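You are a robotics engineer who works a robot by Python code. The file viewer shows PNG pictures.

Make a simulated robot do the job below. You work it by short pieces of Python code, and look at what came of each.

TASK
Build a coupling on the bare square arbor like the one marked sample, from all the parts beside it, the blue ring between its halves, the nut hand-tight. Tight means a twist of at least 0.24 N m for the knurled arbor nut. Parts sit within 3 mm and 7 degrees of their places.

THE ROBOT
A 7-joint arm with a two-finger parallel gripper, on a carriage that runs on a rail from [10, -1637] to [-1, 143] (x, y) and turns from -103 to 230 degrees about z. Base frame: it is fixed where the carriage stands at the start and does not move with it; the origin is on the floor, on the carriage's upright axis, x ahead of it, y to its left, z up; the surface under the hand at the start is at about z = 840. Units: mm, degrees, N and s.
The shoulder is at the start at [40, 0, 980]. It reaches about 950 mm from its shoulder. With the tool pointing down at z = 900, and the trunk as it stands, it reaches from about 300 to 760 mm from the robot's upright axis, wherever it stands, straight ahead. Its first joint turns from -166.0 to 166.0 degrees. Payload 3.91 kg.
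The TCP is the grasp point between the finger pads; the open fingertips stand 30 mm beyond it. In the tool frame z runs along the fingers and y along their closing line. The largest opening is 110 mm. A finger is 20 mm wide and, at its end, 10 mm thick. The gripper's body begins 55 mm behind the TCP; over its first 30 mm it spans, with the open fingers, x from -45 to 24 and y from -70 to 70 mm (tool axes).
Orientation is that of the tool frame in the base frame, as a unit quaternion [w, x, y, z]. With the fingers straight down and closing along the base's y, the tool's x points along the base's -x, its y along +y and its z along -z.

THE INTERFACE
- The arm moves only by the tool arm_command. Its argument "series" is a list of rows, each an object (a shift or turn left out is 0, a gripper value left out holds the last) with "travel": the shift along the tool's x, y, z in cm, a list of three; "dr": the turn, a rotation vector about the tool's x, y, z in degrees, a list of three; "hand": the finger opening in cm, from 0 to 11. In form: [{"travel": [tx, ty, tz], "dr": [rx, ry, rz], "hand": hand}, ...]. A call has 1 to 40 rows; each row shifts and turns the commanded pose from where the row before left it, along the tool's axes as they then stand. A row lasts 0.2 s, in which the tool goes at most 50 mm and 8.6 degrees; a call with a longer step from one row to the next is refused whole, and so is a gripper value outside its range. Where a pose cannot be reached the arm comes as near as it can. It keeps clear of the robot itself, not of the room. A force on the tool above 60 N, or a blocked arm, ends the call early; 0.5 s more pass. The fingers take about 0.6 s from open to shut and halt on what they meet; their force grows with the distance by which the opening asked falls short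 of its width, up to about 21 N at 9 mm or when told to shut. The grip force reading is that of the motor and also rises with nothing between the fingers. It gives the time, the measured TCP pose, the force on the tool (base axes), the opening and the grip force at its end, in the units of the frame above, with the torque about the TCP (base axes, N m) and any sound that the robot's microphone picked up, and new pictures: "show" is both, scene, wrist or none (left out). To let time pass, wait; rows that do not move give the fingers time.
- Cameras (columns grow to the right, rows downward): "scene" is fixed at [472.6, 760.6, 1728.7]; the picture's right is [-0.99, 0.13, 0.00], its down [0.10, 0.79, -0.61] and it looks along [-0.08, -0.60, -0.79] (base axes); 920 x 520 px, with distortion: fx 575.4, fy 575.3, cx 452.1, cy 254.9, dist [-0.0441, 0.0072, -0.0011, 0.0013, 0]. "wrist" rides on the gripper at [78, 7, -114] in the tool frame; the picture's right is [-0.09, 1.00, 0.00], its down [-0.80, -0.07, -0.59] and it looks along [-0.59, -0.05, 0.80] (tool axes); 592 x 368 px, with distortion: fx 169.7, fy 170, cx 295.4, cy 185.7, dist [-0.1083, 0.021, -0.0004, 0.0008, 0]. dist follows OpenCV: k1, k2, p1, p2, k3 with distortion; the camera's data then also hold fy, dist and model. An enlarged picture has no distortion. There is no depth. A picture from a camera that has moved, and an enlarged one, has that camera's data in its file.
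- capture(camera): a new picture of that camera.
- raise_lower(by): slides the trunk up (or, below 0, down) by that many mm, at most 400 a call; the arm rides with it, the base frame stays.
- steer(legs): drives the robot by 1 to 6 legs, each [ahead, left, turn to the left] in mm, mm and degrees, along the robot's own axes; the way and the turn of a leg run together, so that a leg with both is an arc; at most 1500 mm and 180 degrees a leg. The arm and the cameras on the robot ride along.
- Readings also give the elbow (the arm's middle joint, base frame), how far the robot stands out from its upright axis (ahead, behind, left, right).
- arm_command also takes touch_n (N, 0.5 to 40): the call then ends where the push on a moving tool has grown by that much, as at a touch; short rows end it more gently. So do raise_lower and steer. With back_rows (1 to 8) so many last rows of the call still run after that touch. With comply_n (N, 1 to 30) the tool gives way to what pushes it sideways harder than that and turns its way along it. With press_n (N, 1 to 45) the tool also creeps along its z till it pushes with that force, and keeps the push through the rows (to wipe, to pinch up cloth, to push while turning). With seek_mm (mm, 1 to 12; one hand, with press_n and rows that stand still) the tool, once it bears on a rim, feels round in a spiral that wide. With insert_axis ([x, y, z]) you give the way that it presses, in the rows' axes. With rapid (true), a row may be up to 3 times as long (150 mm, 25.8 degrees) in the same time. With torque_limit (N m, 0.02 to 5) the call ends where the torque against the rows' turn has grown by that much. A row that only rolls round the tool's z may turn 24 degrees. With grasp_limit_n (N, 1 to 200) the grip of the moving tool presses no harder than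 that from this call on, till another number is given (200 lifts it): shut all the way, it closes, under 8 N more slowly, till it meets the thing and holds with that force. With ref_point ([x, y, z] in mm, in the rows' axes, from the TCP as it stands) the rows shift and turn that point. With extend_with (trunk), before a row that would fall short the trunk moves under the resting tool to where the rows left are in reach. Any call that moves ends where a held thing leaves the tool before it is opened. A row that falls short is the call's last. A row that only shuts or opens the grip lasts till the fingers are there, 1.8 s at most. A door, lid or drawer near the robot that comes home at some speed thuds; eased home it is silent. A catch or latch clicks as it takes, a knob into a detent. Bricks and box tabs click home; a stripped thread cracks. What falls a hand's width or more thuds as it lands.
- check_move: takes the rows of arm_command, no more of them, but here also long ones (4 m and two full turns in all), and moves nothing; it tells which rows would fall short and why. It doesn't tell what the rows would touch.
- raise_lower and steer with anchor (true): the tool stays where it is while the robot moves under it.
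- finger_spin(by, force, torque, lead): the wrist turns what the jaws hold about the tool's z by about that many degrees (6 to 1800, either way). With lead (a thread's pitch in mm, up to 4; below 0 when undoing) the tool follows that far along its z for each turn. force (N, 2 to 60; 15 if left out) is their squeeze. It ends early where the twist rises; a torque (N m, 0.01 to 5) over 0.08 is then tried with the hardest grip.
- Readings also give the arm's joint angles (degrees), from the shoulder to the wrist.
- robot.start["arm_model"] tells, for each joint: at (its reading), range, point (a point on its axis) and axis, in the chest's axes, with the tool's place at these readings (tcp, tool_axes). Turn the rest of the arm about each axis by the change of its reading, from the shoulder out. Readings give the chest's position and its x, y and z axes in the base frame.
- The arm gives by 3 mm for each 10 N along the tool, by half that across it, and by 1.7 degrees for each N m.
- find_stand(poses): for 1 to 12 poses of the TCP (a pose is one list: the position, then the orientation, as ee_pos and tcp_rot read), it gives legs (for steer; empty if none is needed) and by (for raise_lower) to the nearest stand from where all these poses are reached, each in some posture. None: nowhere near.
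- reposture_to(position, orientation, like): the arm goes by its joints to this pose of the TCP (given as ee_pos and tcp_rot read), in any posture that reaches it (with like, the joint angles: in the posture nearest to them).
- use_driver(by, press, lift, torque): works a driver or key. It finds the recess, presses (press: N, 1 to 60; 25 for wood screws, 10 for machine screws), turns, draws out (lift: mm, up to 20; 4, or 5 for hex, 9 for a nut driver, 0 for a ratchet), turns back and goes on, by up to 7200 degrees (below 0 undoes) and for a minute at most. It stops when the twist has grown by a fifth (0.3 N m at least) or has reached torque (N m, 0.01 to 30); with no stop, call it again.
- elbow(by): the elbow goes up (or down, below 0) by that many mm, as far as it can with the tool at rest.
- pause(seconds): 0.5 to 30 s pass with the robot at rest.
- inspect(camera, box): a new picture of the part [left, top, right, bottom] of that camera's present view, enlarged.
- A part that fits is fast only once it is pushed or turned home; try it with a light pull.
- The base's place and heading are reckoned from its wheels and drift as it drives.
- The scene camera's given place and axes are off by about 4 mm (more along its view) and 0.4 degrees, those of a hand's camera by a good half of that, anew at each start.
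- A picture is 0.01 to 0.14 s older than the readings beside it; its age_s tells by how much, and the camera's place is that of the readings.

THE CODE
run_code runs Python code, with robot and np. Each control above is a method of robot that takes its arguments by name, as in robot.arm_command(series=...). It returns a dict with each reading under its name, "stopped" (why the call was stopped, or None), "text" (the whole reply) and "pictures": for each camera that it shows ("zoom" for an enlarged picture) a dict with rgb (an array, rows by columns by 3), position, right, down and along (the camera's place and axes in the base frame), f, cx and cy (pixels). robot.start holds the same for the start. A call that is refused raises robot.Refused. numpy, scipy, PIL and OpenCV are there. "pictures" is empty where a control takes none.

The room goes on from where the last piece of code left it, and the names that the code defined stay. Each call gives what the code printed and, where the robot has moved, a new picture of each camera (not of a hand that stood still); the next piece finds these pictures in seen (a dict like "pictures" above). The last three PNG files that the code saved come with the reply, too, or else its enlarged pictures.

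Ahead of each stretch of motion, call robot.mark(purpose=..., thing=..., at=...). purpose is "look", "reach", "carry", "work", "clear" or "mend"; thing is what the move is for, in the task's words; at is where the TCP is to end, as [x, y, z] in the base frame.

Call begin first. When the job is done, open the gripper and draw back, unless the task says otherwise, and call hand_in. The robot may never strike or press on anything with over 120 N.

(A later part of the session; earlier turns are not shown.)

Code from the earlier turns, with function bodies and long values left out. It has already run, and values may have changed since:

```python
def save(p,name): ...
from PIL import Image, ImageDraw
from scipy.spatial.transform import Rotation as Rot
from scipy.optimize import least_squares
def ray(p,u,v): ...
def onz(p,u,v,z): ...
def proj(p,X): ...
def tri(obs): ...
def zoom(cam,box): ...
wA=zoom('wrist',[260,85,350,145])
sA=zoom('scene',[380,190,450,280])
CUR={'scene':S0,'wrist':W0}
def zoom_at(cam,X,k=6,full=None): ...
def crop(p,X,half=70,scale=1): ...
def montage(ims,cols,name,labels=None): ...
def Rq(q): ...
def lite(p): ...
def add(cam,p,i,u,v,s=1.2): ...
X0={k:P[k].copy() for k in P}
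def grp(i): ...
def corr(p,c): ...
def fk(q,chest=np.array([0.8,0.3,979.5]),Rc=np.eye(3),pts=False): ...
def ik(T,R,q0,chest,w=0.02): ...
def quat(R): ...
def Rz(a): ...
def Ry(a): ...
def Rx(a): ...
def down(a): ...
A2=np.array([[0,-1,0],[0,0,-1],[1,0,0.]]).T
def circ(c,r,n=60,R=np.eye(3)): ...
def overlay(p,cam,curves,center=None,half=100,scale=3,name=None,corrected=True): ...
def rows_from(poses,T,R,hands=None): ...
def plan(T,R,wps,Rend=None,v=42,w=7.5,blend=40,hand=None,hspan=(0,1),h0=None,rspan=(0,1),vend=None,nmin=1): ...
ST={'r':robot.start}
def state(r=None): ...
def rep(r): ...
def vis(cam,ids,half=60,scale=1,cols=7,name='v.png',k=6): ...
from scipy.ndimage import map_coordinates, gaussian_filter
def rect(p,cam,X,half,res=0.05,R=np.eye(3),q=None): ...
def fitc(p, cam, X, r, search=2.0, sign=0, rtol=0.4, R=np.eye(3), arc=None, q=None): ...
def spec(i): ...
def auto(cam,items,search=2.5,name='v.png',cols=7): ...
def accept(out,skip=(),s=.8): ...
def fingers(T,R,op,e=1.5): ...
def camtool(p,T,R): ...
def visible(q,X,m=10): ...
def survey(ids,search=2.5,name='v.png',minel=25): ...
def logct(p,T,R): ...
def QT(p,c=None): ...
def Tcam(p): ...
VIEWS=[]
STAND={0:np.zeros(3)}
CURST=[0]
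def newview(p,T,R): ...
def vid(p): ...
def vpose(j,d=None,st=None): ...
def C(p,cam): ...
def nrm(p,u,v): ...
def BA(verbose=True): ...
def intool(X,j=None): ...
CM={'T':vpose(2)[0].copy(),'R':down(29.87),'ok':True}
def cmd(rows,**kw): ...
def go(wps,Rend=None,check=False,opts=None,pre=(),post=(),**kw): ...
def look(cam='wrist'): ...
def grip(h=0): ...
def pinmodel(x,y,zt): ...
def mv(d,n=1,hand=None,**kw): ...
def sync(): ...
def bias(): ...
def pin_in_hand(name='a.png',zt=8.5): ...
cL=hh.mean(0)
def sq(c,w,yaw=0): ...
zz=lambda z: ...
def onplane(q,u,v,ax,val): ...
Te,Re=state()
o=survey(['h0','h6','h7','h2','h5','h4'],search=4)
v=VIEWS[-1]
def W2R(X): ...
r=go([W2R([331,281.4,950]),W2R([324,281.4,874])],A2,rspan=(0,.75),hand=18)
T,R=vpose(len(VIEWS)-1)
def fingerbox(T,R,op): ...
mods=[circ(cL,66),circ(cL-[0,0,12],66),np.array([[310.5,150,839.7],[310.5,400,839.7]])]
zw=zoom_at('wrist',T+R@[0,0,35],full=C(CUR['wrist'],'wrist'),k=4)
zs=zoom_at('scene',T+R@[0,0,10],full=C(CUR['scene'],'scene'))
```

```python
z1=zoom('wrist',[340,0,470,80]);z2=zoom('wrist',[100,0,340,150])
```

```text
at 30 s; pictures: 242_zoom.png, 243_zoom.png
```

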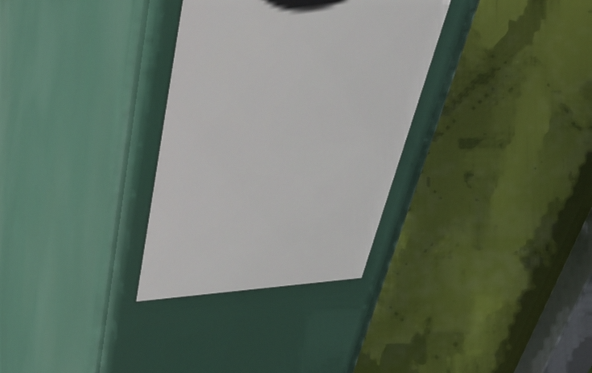

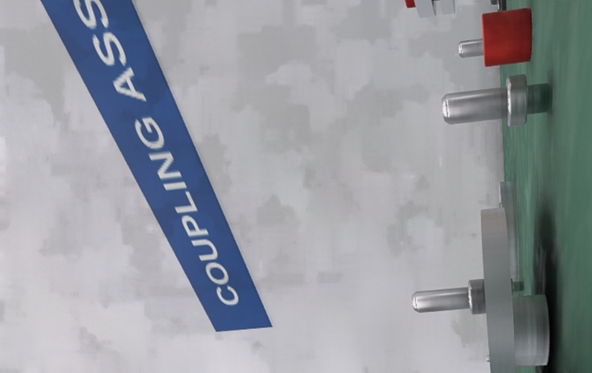

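```python
y=CM['T'][1]
r=go([[333,y,868],[361.8,y,868]],A2,v=6,blend=5,opts=dict(touch_n=5))
look();look('scene');T,R=vpose(len(VIEWS)-1);print(T)
def railbox(T,R): return [T+np.array([[22.7,55,-55],[-22.7,55,-55],[-22.7,-55,-55],[22.7,-55,-55],[22.7,55,-55]])@R.T]
zw=zoom_at('wrist',T+R@[0,0,15],full=C(CUR['wrist'],'wrist'),k=4)
overlay(zw,'wrist',mods,scale=2,name='a.png')
zs=zoom_at('scene',T+R@[0,0,10],full=C(CUR['scene'],'scene'))
overlay(zs,'scene',mods+railbox(T,R),scale=1,name='b.png');
```

```text
t 32.1 T [361.6 280.8 869.1] yaw 90.23 z [1. 0. 0.] F [0.1, 0.5, 0.3] M [-0.01, 0.01, -0.02] op 17.7 gf 0.1 q [-90.8, 58.2, -18.2, 92.8, -90.4, 72.3, 60.8]  
   ["joints allow a turn about the tool's z of: [110.0, -230.0]"]
   read-cmd [-0.2  -0.89  1.1 ] [-0.23 -0.23  0.23]
[361.84 280.93 868.44]
at 32 s; pictures: scene, wrist, a.png, b.png
```

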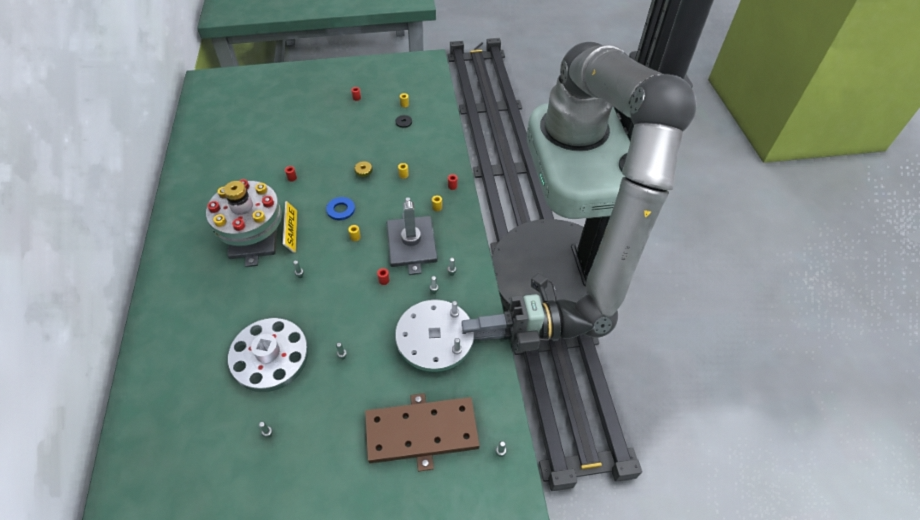

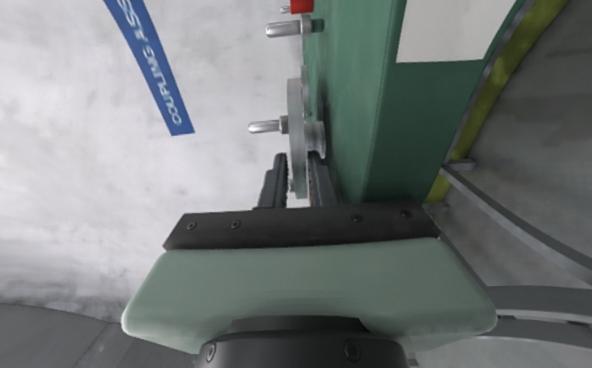

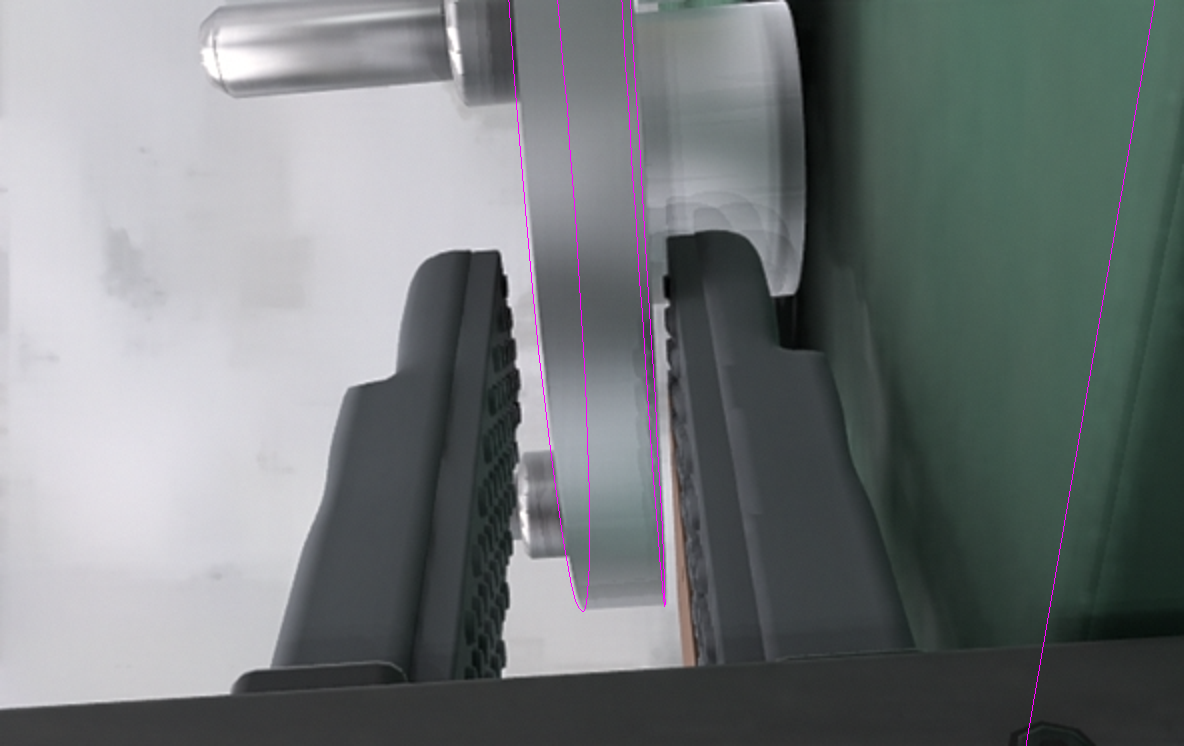

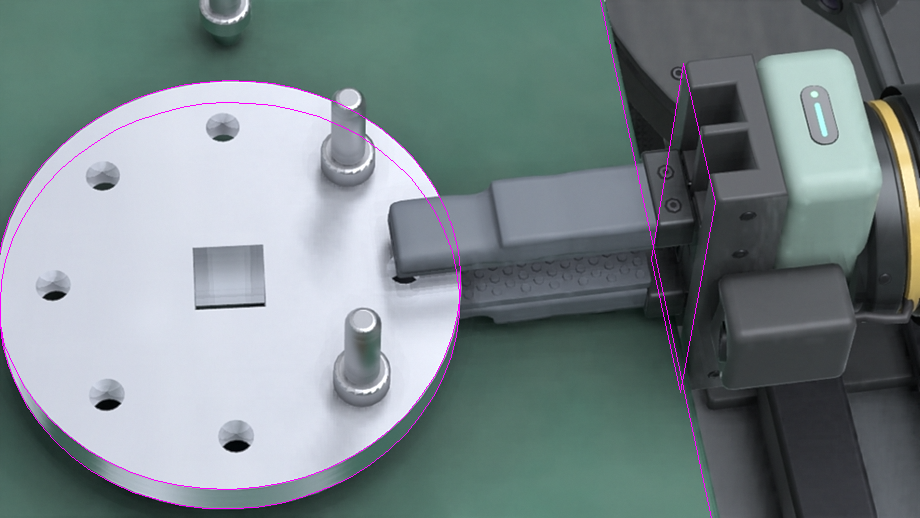

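```python
r=cmd([{'travel':[0,.03,.14]},{'hand':0}])
robot.mark(purpose='carry',thing='lower coupling half',at=[384,56,900])
r=cmd([{'travel':[0,-.3,0]},{'travel':[0,-.4,0]},{'travel':[0,-.3,0]},{},{},{}])
look();look('scene');T,R=vpose(len(VIEWS)-1);print(T)
up=np.array([0,0,T[2]-868.1])
mods2=[circ(cL+up,66),circ(cL+up-[0,0,12],66)]
zw=zoom_at('wrist',T+R@[0,0,60],full=C(CUR['wrist'],'wrist'),k=2.5)
overlay(zw,'wrist',mods2,scale=2,name='a.png')
zs=zoom_at('scene',T+R@[0,0,50],full=C(CUR['scene'],'scene'))
overlay(zs,'scene',mods2,scale=1,name='b.png');
```

```text
t 32.8 T [360.6 281.1 868.2] yaw 90.23 z [1. 0. 0.] F [-1.6, 0.1, 0.1] M [0.08, 0.01, -0.01] op 11.9 gf 21.2 q [-90.8, 58.4, -18.2, 92.7, -90.5, 72.2, 61.0]  
   ["joints allow a turn about the tool's z of: [110.0, -230.0]"]
   read-cmd [-2.6  -0.59  0.5 ] [-0.11 -0.11  0.23]
t 34.1 T [363.1 280.7 876.6] yaw 90.23 z [ 1.    0.   -0.01] F [0.8, -0.6, -5.0] M [-0.01, 0.39, 0.02] op 11.9 gf 21.0 q [-90.6, 57.0, -18.2, 93.2, -90.4, 71.7, 60.0]  
   ['mean force: [-0.17, 0.08, -4.79]', "joints allow a turn about the tool's z of: [110.0, -230.0]"]
   read-cmd [ 2.5 -0.4 -1.6] [-0.23  0.46  0.23]
[363.56 280.98 876.71]
at 34 s; pictures: scene, wrist, a.png, b.png
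```

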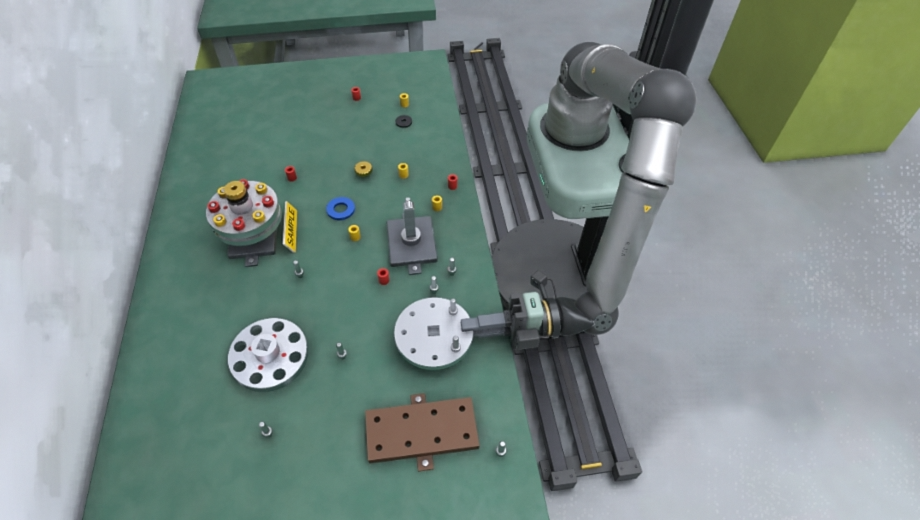

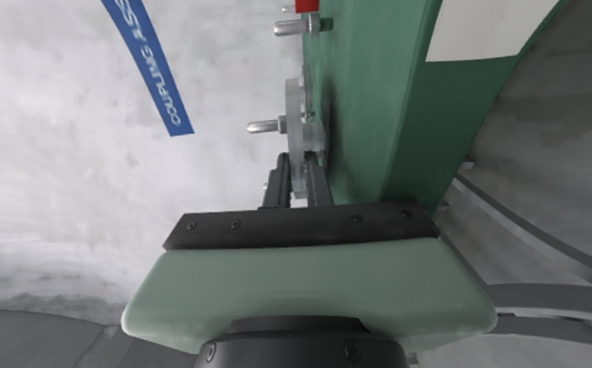

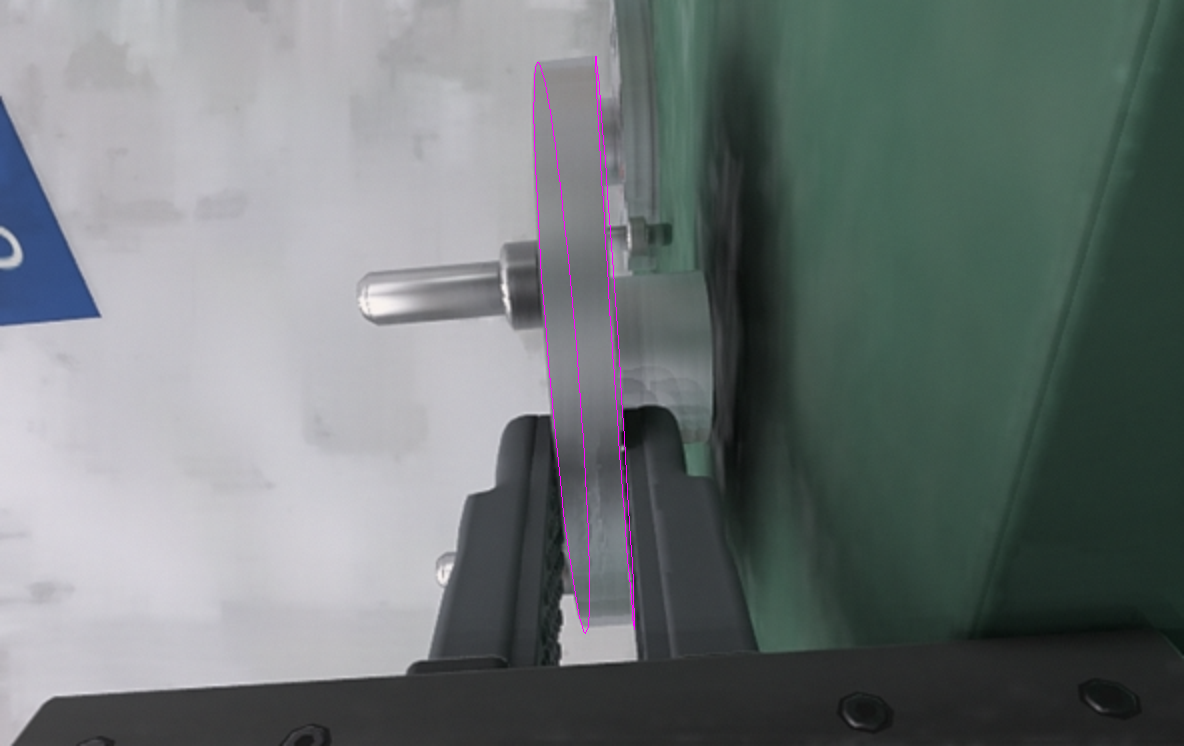

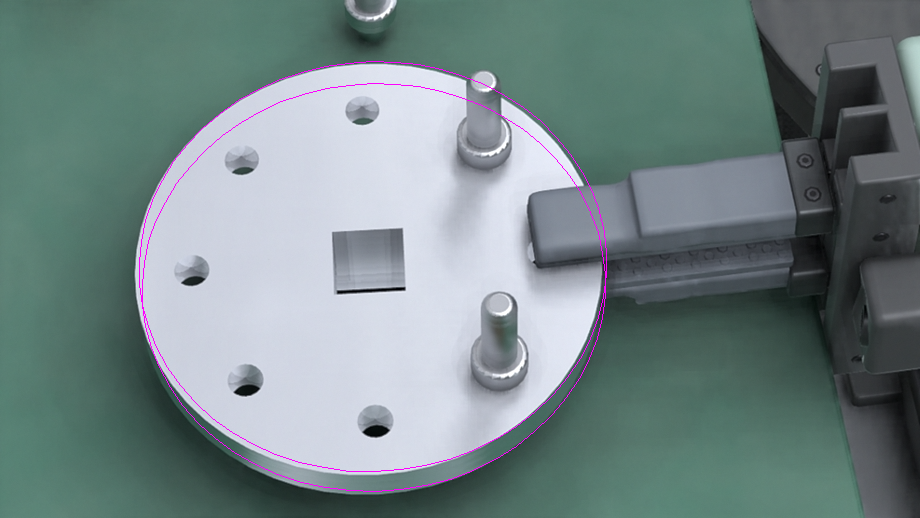

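```python
CM['T']=np.array([363.2,281.7,877.7]);CM['ok']=True
def cmd(rows,**kw):
    r=robot.arm_command(series=rows,**kw);ST['r']=r;rep(r)
    T,R=CM['T'],CM['R']
    for w in rows:
        T=T+R@np.array(w.get('travel',[0,0,0]))*10;R=R@Rot.from_rotvec(np.radians(w.get('dr',[0,0,0]))).as_matrix()
    Te,Re=state();CM['T'],CM['R']=T,R
    e=Te-T;ea=np.degrees(Rot.from_matrix(Re@R.T).as_rotvec());print('   read-cmd',e,ea)
    if r['stopped'] or np.abs(e).max()>5 or 'press_n' in kw: CM['T']=Te;CM['ok']=False;print('   T reset')
    if np.abs(ea).max()>1.5: CM['R']=Re;print('   R reset')
    return r
def edgefit(items,model,x0,prior,iters=(4,2.5,1.5)):
    # items: list of (camera dict with rgb); model(x)-> list per item of (N,3) points and (N,3) tangents
    x=np.array(x0,float);ims=[gaussian_filter(q['rgb'].astype(float),(.7,.7,0)) for q in items]
    for rg in iters:
        tg=[]
        for q,im,(Pn,Tn) in zip(items,ims,model(x)):
            uv=proj(q,Pn);t=proj(q,Pn+Tn*.1)-uv;t/=np.linalg.norm(t,axis=1)[:,None];n=t[:,::-1]*[1,-1]
            s=np.arange(-rg*2,rg*2+.01,.25);f=lambda o:np.stack([map_coordinates(im[...,c],[(uv[:,1:]+n[:,1:]*(s+o)),(uv[:,:1]+n[:,:1]*(s+o))],order=1,mode='nearest') for c in range(3)],-1)
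            g=np.linalg.norm(f(.8)-f(-.8),axis=-1);j=g.argmax(1);w=np.minimum(g.max(1)/25,1)*((uv>2)&(uv<np.array(im.shape[1::-1])-2)).all(1)
            tg.append((uv+n*s[j][:,None],n,w))
        def res(x): return np.concatenate([((proj(q,Pn)-p_)*n).sum(1)*w for q,(Pn,Tn),(p_,n,w) in zip(items,model(x),tg)]+[(x-x0)/np.array(prior)])
        s_=least_squares(res,x,loss='cauchy',f_scale=.6);x=s_.x
    return x,np.median(np.abs(s_.fun))
def arc(c,r,a0=0,a1=360,n=40):
    a=np.radians(np.linspace(a0,a1,n));return np.array(c)+r*np.stack([np.cos(a),np.sin(a),0*a],1),np.stack([-np.sin(a),np.cos(a),0*a],1)
def seg(a,b,n=12,m=.1):
    a,b=np.array(a,float),np.array(b,float);return a+np.linspace(m,1-m,n)[:,None]*(b-a),np.tile((b-a)/np.linalg.norm(b-a),(n,1))
def cat(L): return np.concatenate([l[0] for l in L]),np.concatenate([l[1] for l in L])
def xf(PT_,x):
    Rm=Rot.from_rotvec(np.radians([x[3],x[4],0])).as_matrix()@Rz(x[5]);return PT_[0]@Rm.T+x[:3],PT_[1]@Rm.T
def holes(idx,r=4.9): return [arc(50*np.array([np.cos(np.radians(45*k)),np.sin(np.radians(45*k)),0]),r,n=24) for k in idx]
def sqe(w,z=0): s=sq([0,0,z],w);return [seg(s[i],s[i+1]) for i in range(4)]
LS=cat(holes([0,1,2,6,7])+sqe(20.3)+[arc([0,0,0],66,-110,110,80)])
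LW=cat([arc([0,0,0],66,185,280,40),arc([0,0,-12],66,200,280,40)])
def fit_lower(x0,name='a.png'):
    T,R=vpose(len(VIEWS)-1)
    zw=zoom_at('wrist',T+R@[0,0,60],full=C(CUR['wrist'],'wrist'),k=2.5);zs=zoom_at('scene',x0[:3],full=C(CUR['scene'],'scene'))
    x,e=edgefit([C(zs,'scene'),C(zw,'wrist')],lambda x:[xf(LS,x),xf(LW,x)],x0,[5,5,5,3,3,5]);print('lower',x,round(e,2))
    a=overlay(zs,'scene',[p[None] for p in xf(LS,x)[0][::2]],center=x[:3],half=250,scale=1);b=overlay(zw,'wrist',[p[None] for p in xf(LW,x)[0][::2]],scale=1)
    montage([a,b],2,name);return x
xl=fit_lower(np.r_[cL+up+[.8,0,-.5],0,.5,-4.3])
print('in tool',R.T@(xl[:3]-T))
# arbor
def arbS(x): return xf(cat([seg([9.7,9.7,-25],[9.7,9.7,-90],20),seg([-9.7,9.7,-25],[-9.7,9.7,-90],20),arc([0,0,0],4,n=24),seg([-7,7,-15.5],[7,7,-15.5])]),x)
def arbW(x): return xf(cat([seg([-9.7,-9.7,-96.5],[-9.7,9.7,-96.5],20),arc([0,0,0],4,n=24)]+sqe(14,-15.5)[:3]),x)
xa,e=edgefit([C(sA,'scene'),C(wA,'wrist')],lambda x:[arbS(x),arbW(x)],np.r_[X0['arb'],0,0,0],[2,2,2,.01,.01,3],iters=(2,1.5,1));print(xa,e)
print('plate',[onz(C(wA,'wrist'),*uv,852) for uv in [(414,85),(173,108),(196,304),(414,285)]],onz(C(wA,'wrist'),157,213,847),onz(C(wA,'wrist'),441,184,847))
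```

```text
lower [439.84 282.01 882.29  -0.09   0.54  -4.22] 0.24
in tool [-0.85 -5.91 76.26]
[459.44  56.29 965.84  -0.    -0.    -0.12] 0.2435052956532183
plate [array([415.23, 109.26, 852.  ]), array([414.97,   3.17, 852.  ]), array([503.07,   3.32, 852.  ]), array([503.03, 110.82, 852.  ])] [459.75 -10.55 847.  ] [458.52 123.24 847.  ]
at 34 s; pictures: a.png
```

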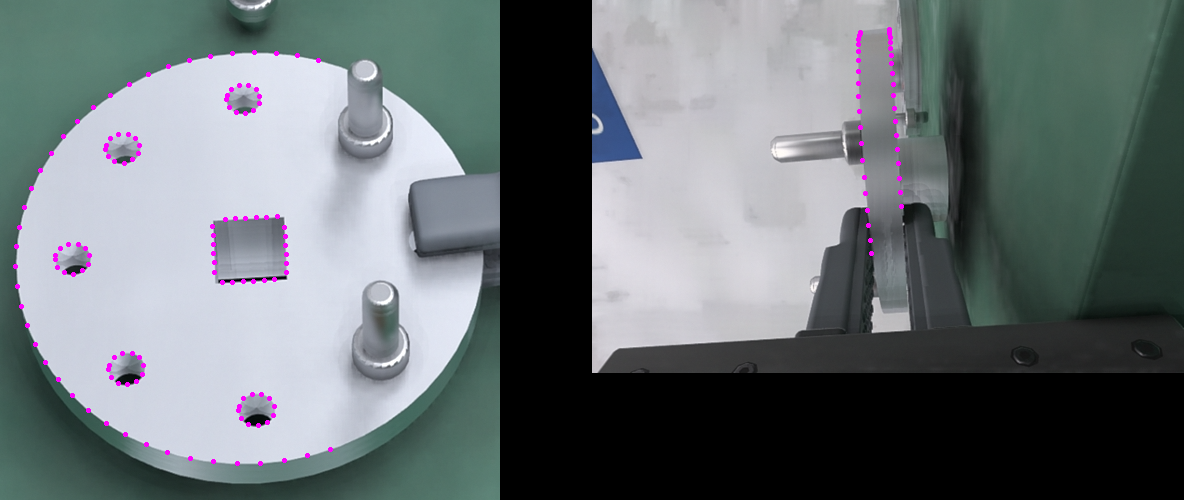

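```python
off=W2R(xl[:3])-CM['T'];dR=Rz(4.15)@Ry(-.5);RL=dR@CM['R'];off2=dR@off
ARB=np.array([459.44,56.29,965.9])
tg=W2R([ARB[0],ARB[1],1008])-off2;print(tg)
T=CM['T']
wps=[[T[0],T[1],960],[378,170,tg[2]+4],[tg[0],tg[1],tg[2]+2]]
go(wps,RL,v=28,blend=[50,40],check=True)
r=go(wps,RL,v=28,blend=[50,40],rspan=(.2,.9),post=[{}])
look();look('scene')
xl2=fit_lower(np.r_[ARB[:2],1010,0,0,0])
T,R=vpose(len(VIEWS)-1)
zw=zoom_at('wrist',ARB,full=C(CUR['wrist'],'wrist'),k=4)
zz=lambda z:np.r_[ARB[:2],z]
overlay(zw,'wrist',[circ(ARB,4),sq(zz(950.4),14),sq(zz(946.5),19.5),sq(zz(869.5),19.5),circ(xl2[:3]-[0,0,34],19)],scale=2,name='b.png');
```

```text
[ 383.1    50.46 1002.75]
14 every row is in reach
t 37.4 T [ 382.6   50.  1005.5] yaw 94.01 z [1.   0.07 0.01] F [0.4, 0.2, -5.7] M [-0.02, 0.39, -0.01] op 11.9 gf 21.1 q [-90.9, 21.6, -28.2, 139.3, -115.4, 71.7, 75.5]  
   ["joints allow a turn about the tool's z of: [100.0, -120.0]"]
   read-cmd [-0.5  -0.46  0.75] [-0.02  0.04 -0.14]
lower [ 458.98   55.52 1011.23   -0.     -0.16   -0.52] 0.11
at 37 s; pictures: scene, wrist, a.png, b.png
```

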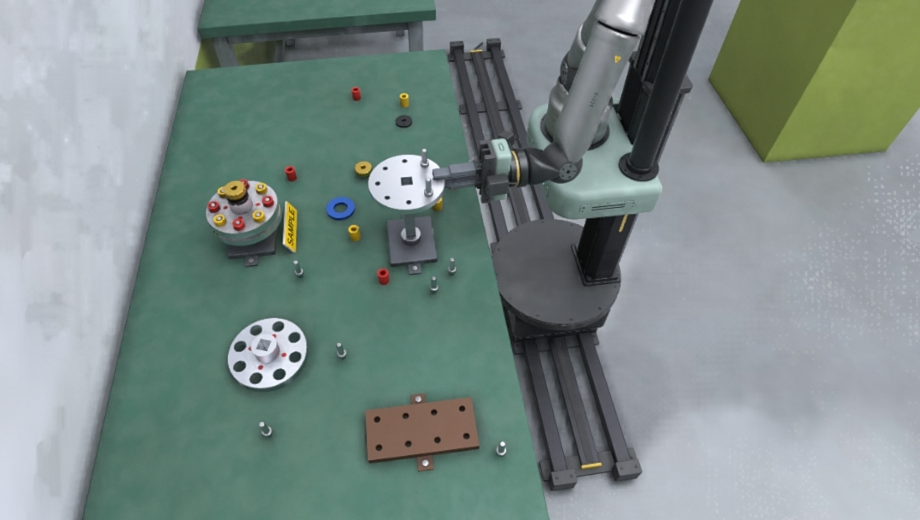

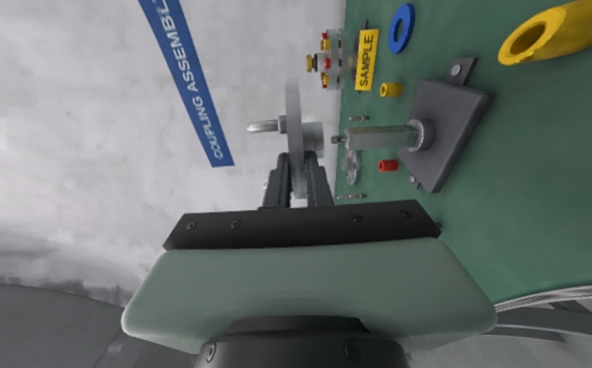

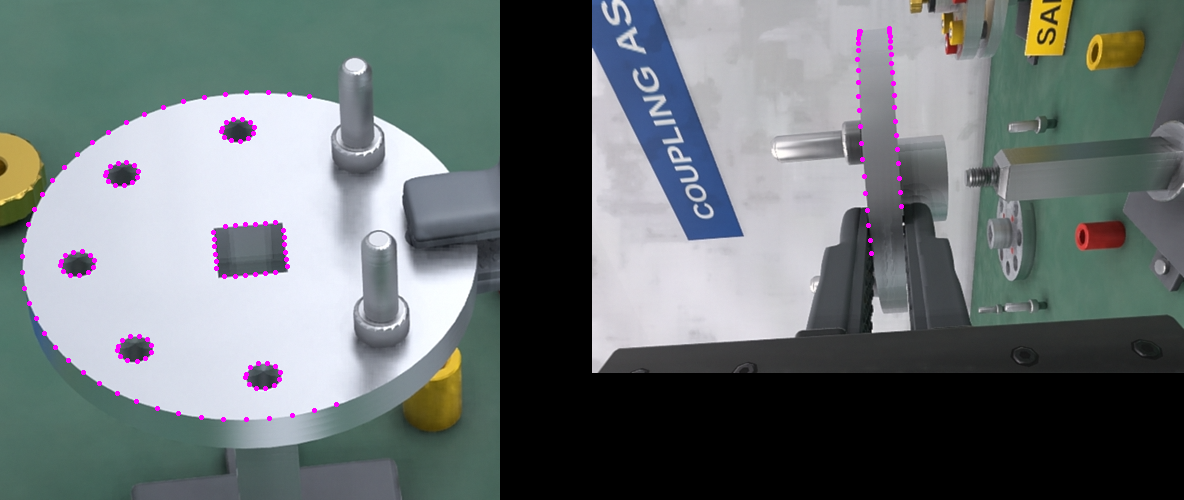

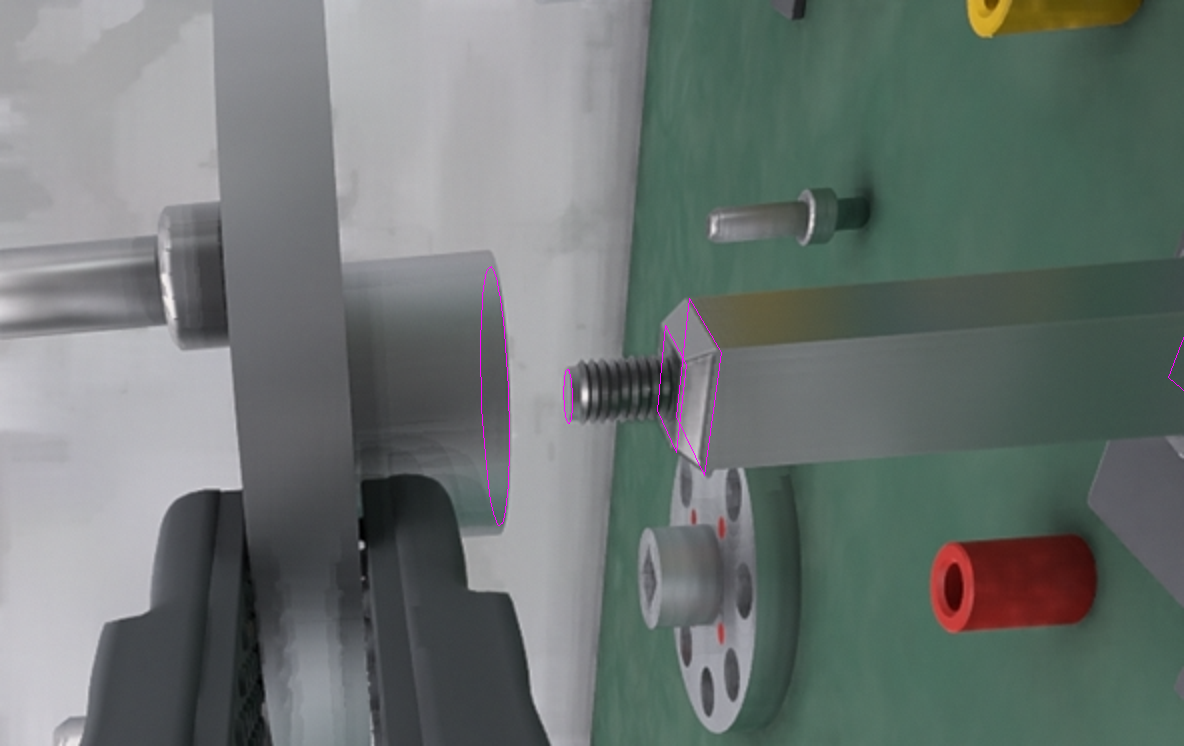

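```python
zSam=zoom('wrist',[295,10,385,100]);save(zSam,'c.png')
Image.fromarray(zSam['rgb']).resize((1184,746),Image.BICUBIC).rotate(-90,expand=True).crop((0,200,746,1000)).save('c.png')
T=CM['T']+[.45,.75,0];RL=Rz(.3)@RL
r=go([T-[0,0,22]],RL,v=12)
T=CM['T']
r=go([T-[0,0,16]],RL,v=2.5,opts=dict(touch_n=5))
```

```text
t 38.3 T [385.3  51.5 983. ] yaw 94.30 z [1.   0.07 0.01] F [-0.4, -0.4, -5.1] M [-0.05, 0.38, 0.02] op 11.9 gf 21.2 q [-89.6, 25.6, -27.3, 139.4, -116.4, 72.1, 79.8]  
   ["joints allow a turn about the tool's z of: [90.0, -160.0]"]
   read-cmd [1.75 0.29 0.25] [ 0.03  0.21 -0.15]
t 40.0 T [384.   48.5 977.2] yaw 94.47 z [1.   0.08 0.  ] F [-1.9, 0.9, -5.8] M [0.01, 0.38, 0.0] op 11.9 gf 20.9 q [-89.2, 26.8, -26.8, 139.6, -116.5, 72.4, 81.1] STOP stopped in row 6: the force on the tool changed by as much as was asked; the commanded pose now lies on the row's line, as far along as the tool got
   ["joints allow a turn about the tool's z of: [90.0, -160.0]", "stopped in row 6: the force on the tool changed by as much as was asked; the commanded pose now lies on the row's line, as far along as the tool got"]
   read-cmd [ 0.45 -2.71 10.45] [-0.03  0.27  0.02]
   T reset
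at 40 s; pictures: scene, wrist, c.png
```

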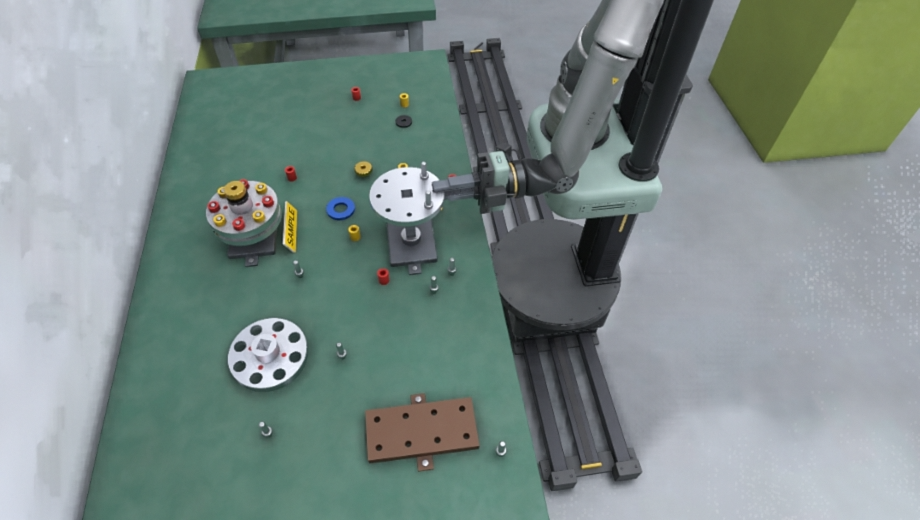

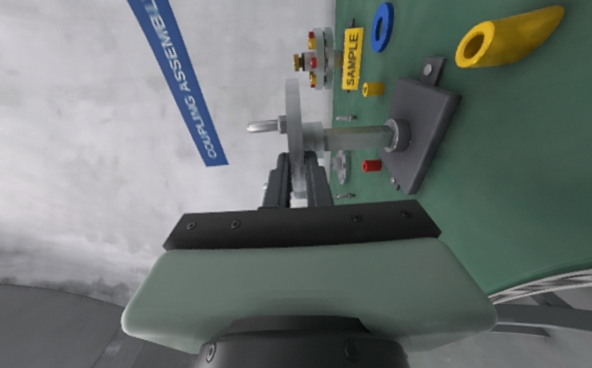

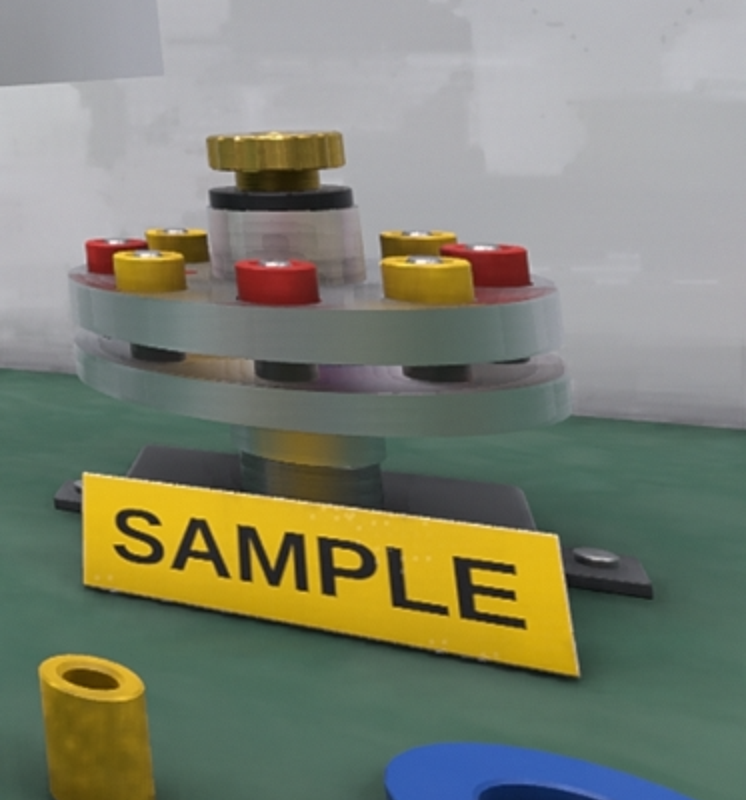

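```python
look();look('scene')
xl2=fit_lower(np.r_[ARB[:2],982.7,0,0,0])
T,R=vpose(len(VIEWS)-1);print(T,VIEWS[-1]['Tc'])
zw=zoom_at('wrist',zz(950),full=C(CUR['wrist'],'wrist'),k=5)
overlay(zw,'wrist',[circ(ARB,4),sq(zz(950.4),14),sq(zz(946.5),19.5),sq(zz(920),19.5),circ(xl2[:3]-[0,0,34],20.5)],scale=2,name='b.png');
```

```text
lower [460.37  58.18 983.1    0.16   0.03   0.  ] 0.24
[383.51  49.71 976.59] [382.94  51.02 976.18]
at 40 s; pictures: a.png, b.png
```

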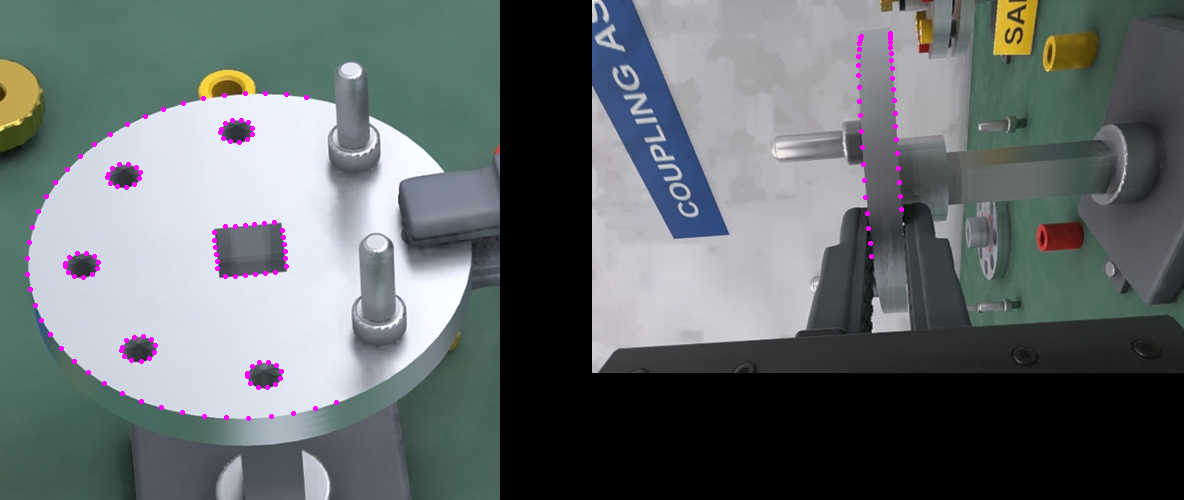

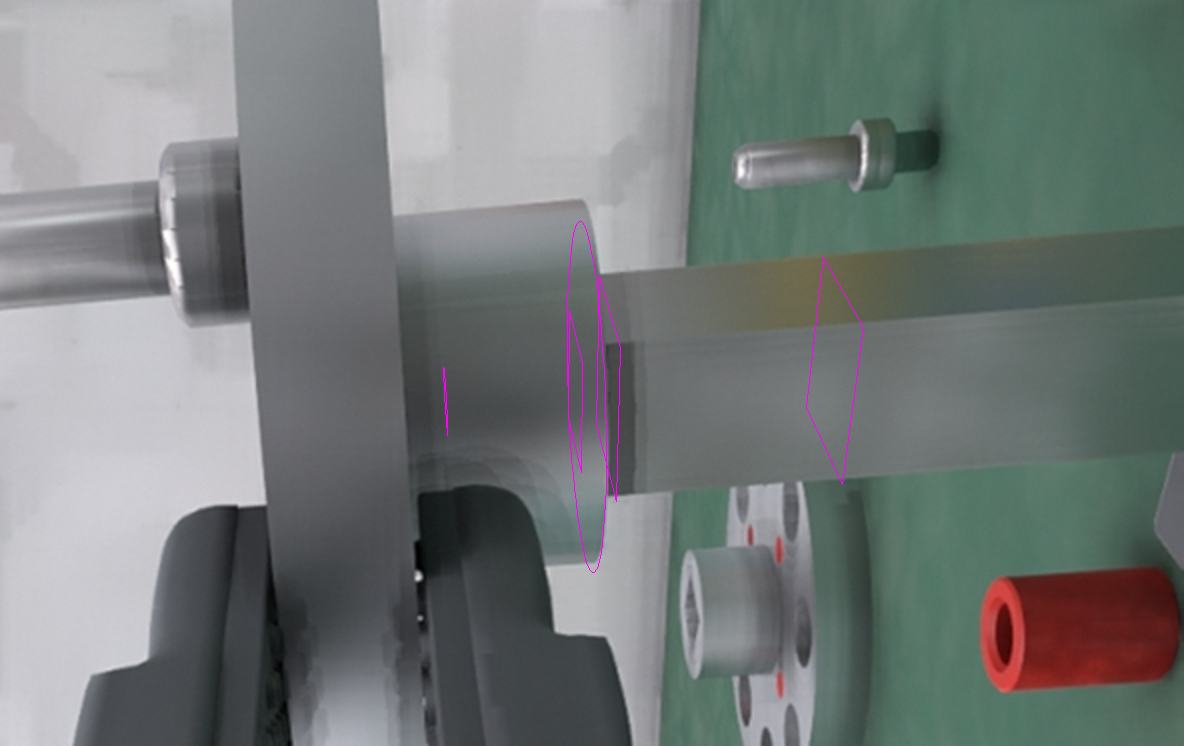

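```python
CM['T']=np.array([383.55,51.21,977.0]);CM['ok']=True
T=CM['T']+[-.6,-.2,0]
r=go([T-[0,0,1],T-[0,0,16]],RL,v=3,blend=.3,opts=dict(touch_n=9),post=[{},{}])
```

```text
t 42.1 T [383.7  50.6 960.7] yaw 94.41 z [1.   0.08 0.01] F [-0.1, 0.0, -5.0] M [-0.04, 0.36, 0.01] op 11.9 gf 21.2 q [-88.6, 29.7, -26.0, 139.5, -116.4, 73.1, 83.9]  
   ['mean force: [-0.08, 0.08, -5.17]', "joints allow a turn about the tool's z of: [90.0, -150.0]"]
   read-cmd [ 0.75 -0.41 -0.3 ] [-0.08  0.21 -0.04]
at 42 s; pictures: scene, wrist
```

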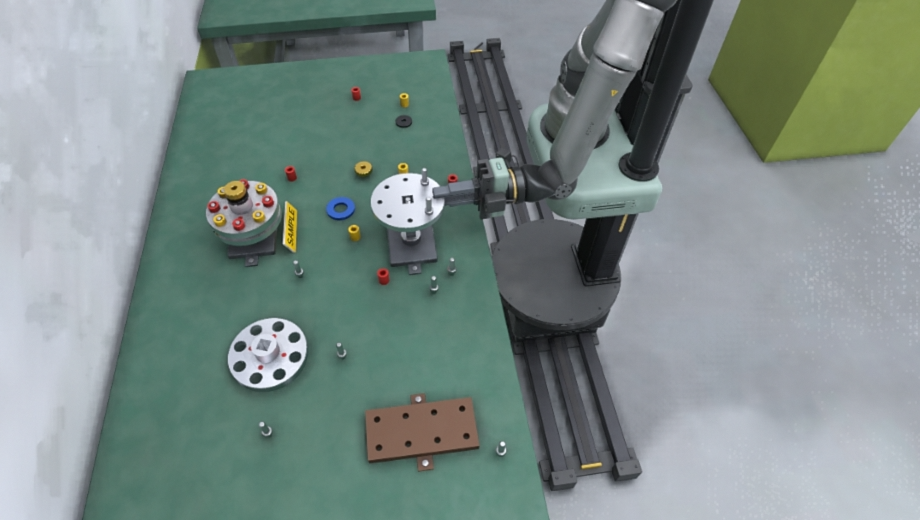

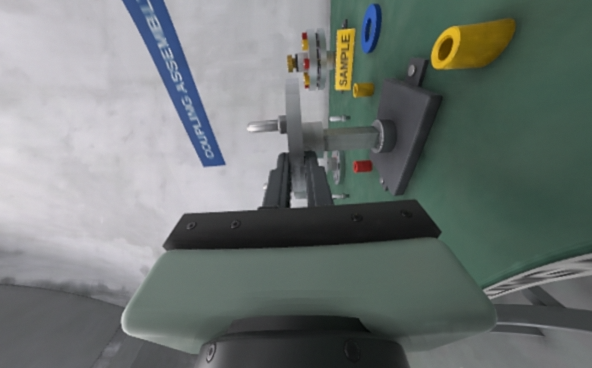

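```python
T=CM['T']
r=go([[T[0],T[1],900.0]],RL,v=5,opts=dict(touch_n=10),post=[{},{}])
look();look('scene');T,R=vpose(len(VIEWS)-1)
zw=zoom_at('wrist',zz(880),full=C(CUR['wrist'],'wrist'),k=4)
overlay(zw,'wrist',[circ(zz(869.5),18.5)],scale=2,name='b.png');
```

```text
t 45.8 T [384.9  50.4 900.5] yaw 94.47 z [1.   0.08 0.01] F [-3.9, -2.1, -3.0] M [0.0, 0.38, -0.06] op 12.0 gf 20.8 q [-86.0, 40.9, -22.6, 137.8, -115.6, 75.7, 93.0]  
   ['mean force: [-4.05, -1.32, -4.4]', "joints allow a turn about the tool's z of: [80.0, -140.0]"]
   read-cmd [ 1.95 -0.61  0.5 ] [-0.14  0.15  0.02]
at 46 s; pictures: scene, wrist, b.png
```

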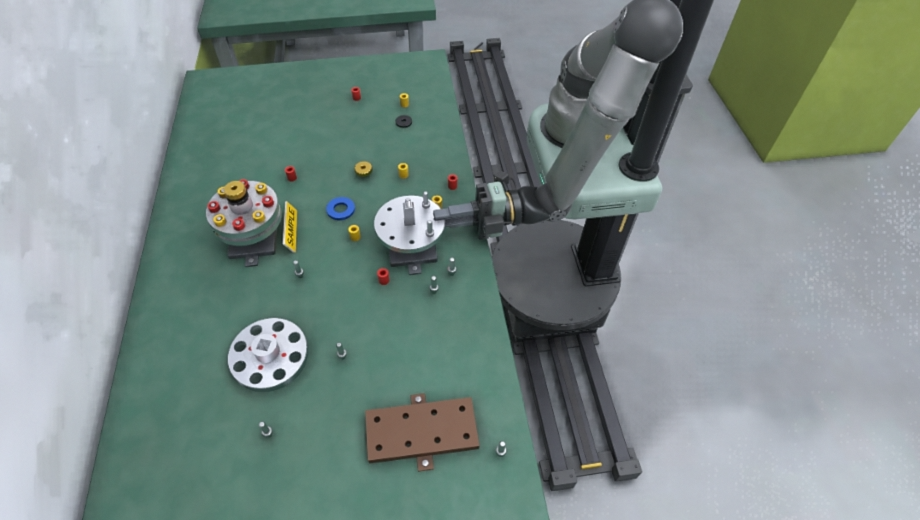

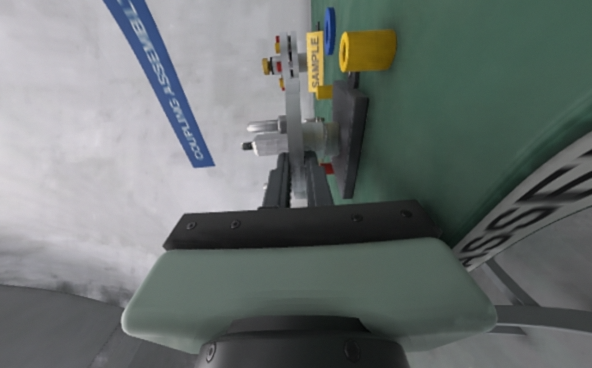

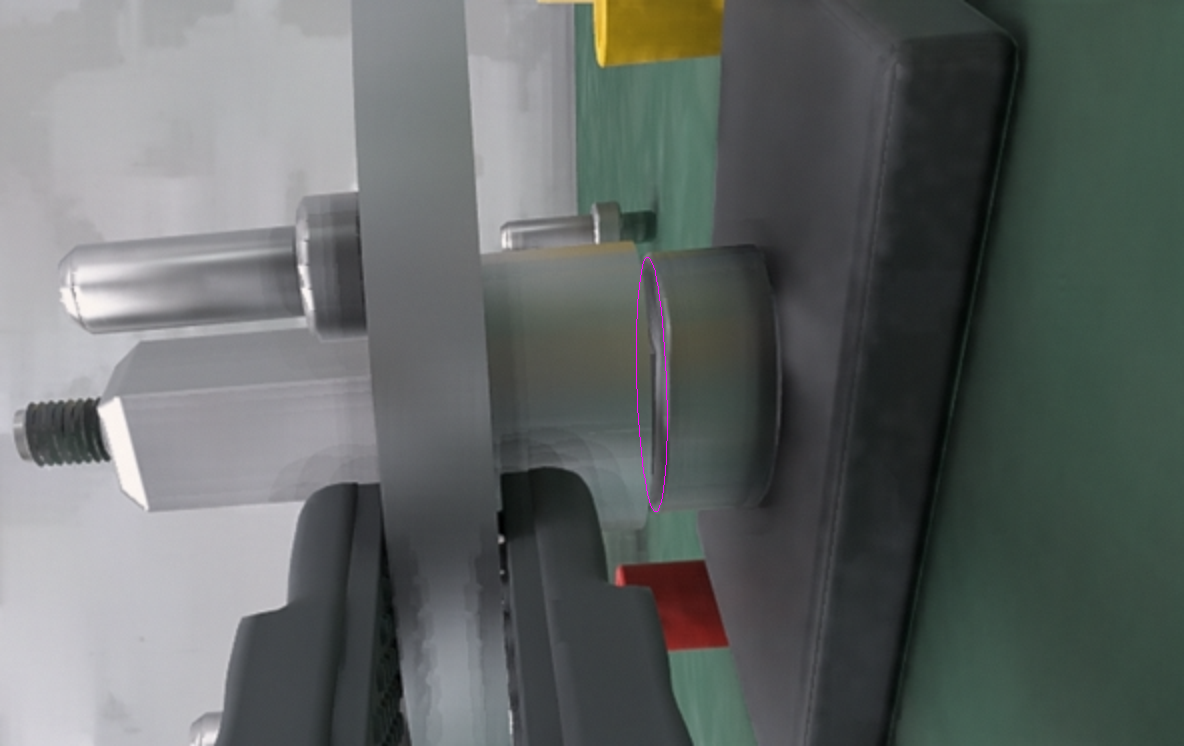

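```python
robot.mark(purpose='clear',thing='lower coupling half',at=[360,83,975])
r=cmd([{'hand':2.4},{}])
T=CM['T'];b=T-RL[:,2]*42
wps=[b,[b[0]+2,65,950],[360,83,975]]
go(wps,down(90),v=25,blend=[10,25],rspan=(.27,1),check=True)
poses,_=plan(CM['T'],CM['R'],wps,down(90),v=25,blend=[10,25],rspan=(.27,1))
for t,r_ in poses: print(t,'tip',t+r_@[0,22,29],'rail',t+r_@[0,55,-55])
```

```text
t 46.9 T [385.   50.3 900.2] yaw 94.59 z [1.   0.08 0.01] F [0.0, -0.1, 0.4] M [0.01, -0.04, -0.04] op 24.0 gf 0.0 q [-86.0, 40.9, -22.6, 137.8, -115.8, 75.7, 93.1]  
   ['mean force: [-0.39, 0.21, -1.21]', "joints allow a turn about the tool's z of: [80.0, -150.0]"]
   read-cmd [ 2.05 -0.71  0.2 ] [-0.14  0.04  0.14]
19 every row is in reach
[381.45  50.89 899.99] tip [410.55  53.16 878.24] rail [327.09  46.66 844.51]
[376.94  50.54 899.95] tip [406.04  52.81 878.2 ] rail [322.58  46.31 844.47]
[369.42  49.96 899.88] tip [398.53  52.22 878.14] rail [315.07  45.73 844.4 ]
[361.91  49.37 899.82] tip [391.01  51.64 878.07] rail [307.56  45.14 844.34]
[354.4   48.79 899.75] tip [383.5   51.05 878.  ] rail [300.04  44.56 844.27]
[346.92  48.39 900.22] tip [375.1   50.57 877.28] rail [290.31  44.16 847.05]
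[341.87  49.68 905.14] tip [366.84  51.6  878.72] rail [278.81  45.5  859.79]
[341.58  52.07 912.24] tip [362.92  53.74 882.8 ] rail [273.14  48.01 875.5 ]
[341.86  54.51 919.37] tip [359.2   55.92 887.4 ] rail [269.22  50.65 891.85]
[342.15  56.95 926.5 ] tip [355.19  58.12 892.53] rail [266.52  53.35 908.66]
[342.7   59.53 933.55] tip [351.23  60.47 898.18] rail [265.38  56.24 925.71]
[343.79  62.37 940.45] tip [347.65  63.1  904.26] rail [266.1   59.46 942.73]
[345.43  65.47 947.12] tip [344.56  66.01 910.73] rail [268.68  62.99 959.49]
[347.61  68.81 953.51] tip [342.03  69.18 917.55] rail [273.11  66.79 975.77]
[350.32  72.35 959.59] tip [340.11  72.58 924.65] rail [279.33  70.83 991.34]
[353.52  76.07 965.31] tip [338.86  76.19 931.99] rail [ 287.25   75.08 1006.02]
[357.1   79.91 970.71] tip [338.23  79.95 939.58] rail [ 296.67   79.47 1019.69]
[359.27  82.23 973.93] tip [338.04  82.24 944.36] rail [ 302.86   82.12 1027.48]
[360.  83. 975.] tip [338.  83. 946.] rail [ 305.   83. 1030.]
at 47 s; pictures: scene, wrist
```

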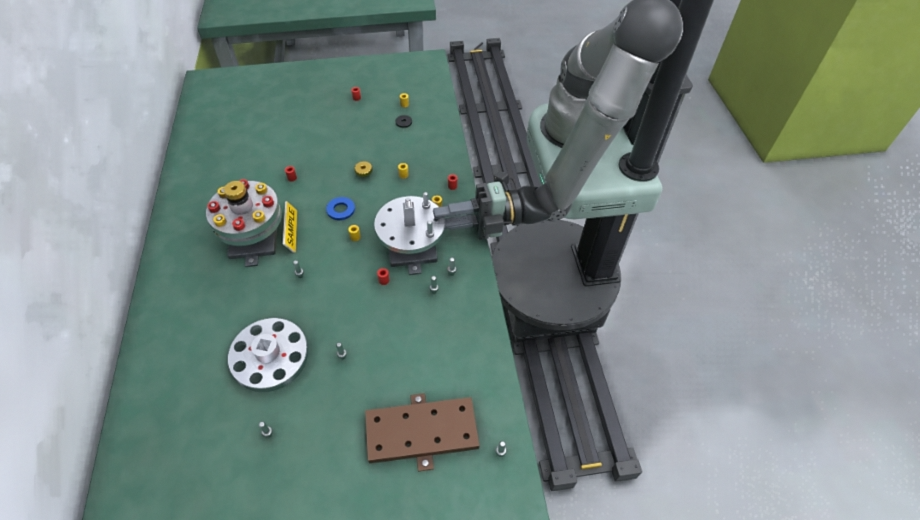

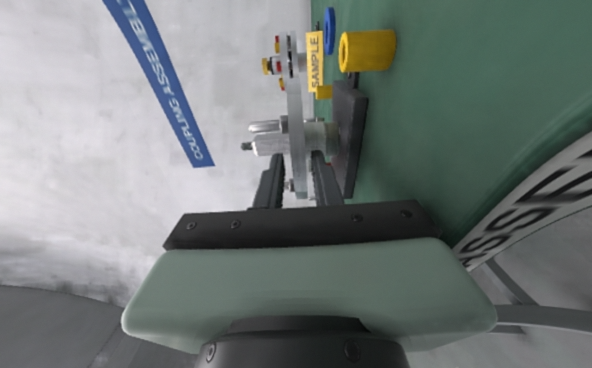

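```python
r=go(wps,down(90),v=25,blend=[10,25],rspan=(.27,1))
ZL=903.5
for k in range(8): X0[f'g{k}']=np.array([ARB[0]+50*np.cos(np.radians(45*k)),ARB[1]+50*np.sin(np.radians(45*k)),ZL])
_grp=grp;_spec=spec
def grp(i): return 'g' if i[0]=='g' and i[1].isdigit() else _grp(i)
def spec(i):
    if grp(i)=='g': return dict(r=4.9,sign=-1,rtol=.2)
    if i=='arb': return dict(r=4,sign=0,rtol=.2)
    if i=='scrA': return dict(r=4.5,sign=1,rtol=.2)
    if grp(i)=='bush': return dict(r=10.1,sign=0,rtol=.2)
    if i=='ring': return dict(r=28.7,sign=0,rtol=.4)
    if i=='wash': return dict(r=19.8,sign=0,rtol=.4)
    return _spec(i)
o=survey(['g0','g1','g2','g4','g6','g7','arb','y2','r2','y1','r1','y3'],name='a.png')
look('scene');zs=zoom_at('scene',zz(ZL),full=C(CUR['scene'],'scene'))
o2=auto('scene',[(i,zs) for i in ['g0','g1','g2','g7','g4']],name='b.png')
```

```text
t 51.2 T [363.1  82.7 975.8] yaw 90.00 z [ 0. -0. -1.] F [1.0, 0.4, 0.8] M [0.0, 0.02, 0.02] op 24.0 gf 0.1 q [-53.9, 16.6, -8.5, 104.4, 2.9, 59.2, -45.7]  
   ["joints allow a turn about the tool's z of: [270.0, -140.0]"]
   read-cmd [ 3.1 -0.3  0.8] [-0.  0.  0.]
g0 [-0.46 -0.87] r 4.90 sc 130 | g1 [-0.33 -0.84] r 4.90 sc 152 | g2 [-0.26 -0.71] r 4.89 sc 170 | g4 [-0.44 -0.48] r 4.90 sc 190 | g6 [-0.69 -0.57] r 4.91 sc 224 | g7 [-0.59 -0.72] r 4.91 sc 162 | arb [-0.99 -1.09] r 3.94 sc 40 | y2 [-0.82 -0.82] r 10.13 sc 109 | y1 [-0.49 -1.3 ] r 10.17 sc 117 | r1 [-0.37 -1.22] r 10.11 sc 28 | 
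g0 [0.13 0.34] r 4.86 sc 161 | g1 [0.19 0.37] r 4.87 sc 163 | g2 [0.27 0.4 ] r 4.87 sc 145 | g7 [0.1  0.33] r 4.86 sc 167 | g4 [0.25 0.41] r 4.85 sc 189 |
at 51 s; pictures: scene, wrist, a.png, b.png
```

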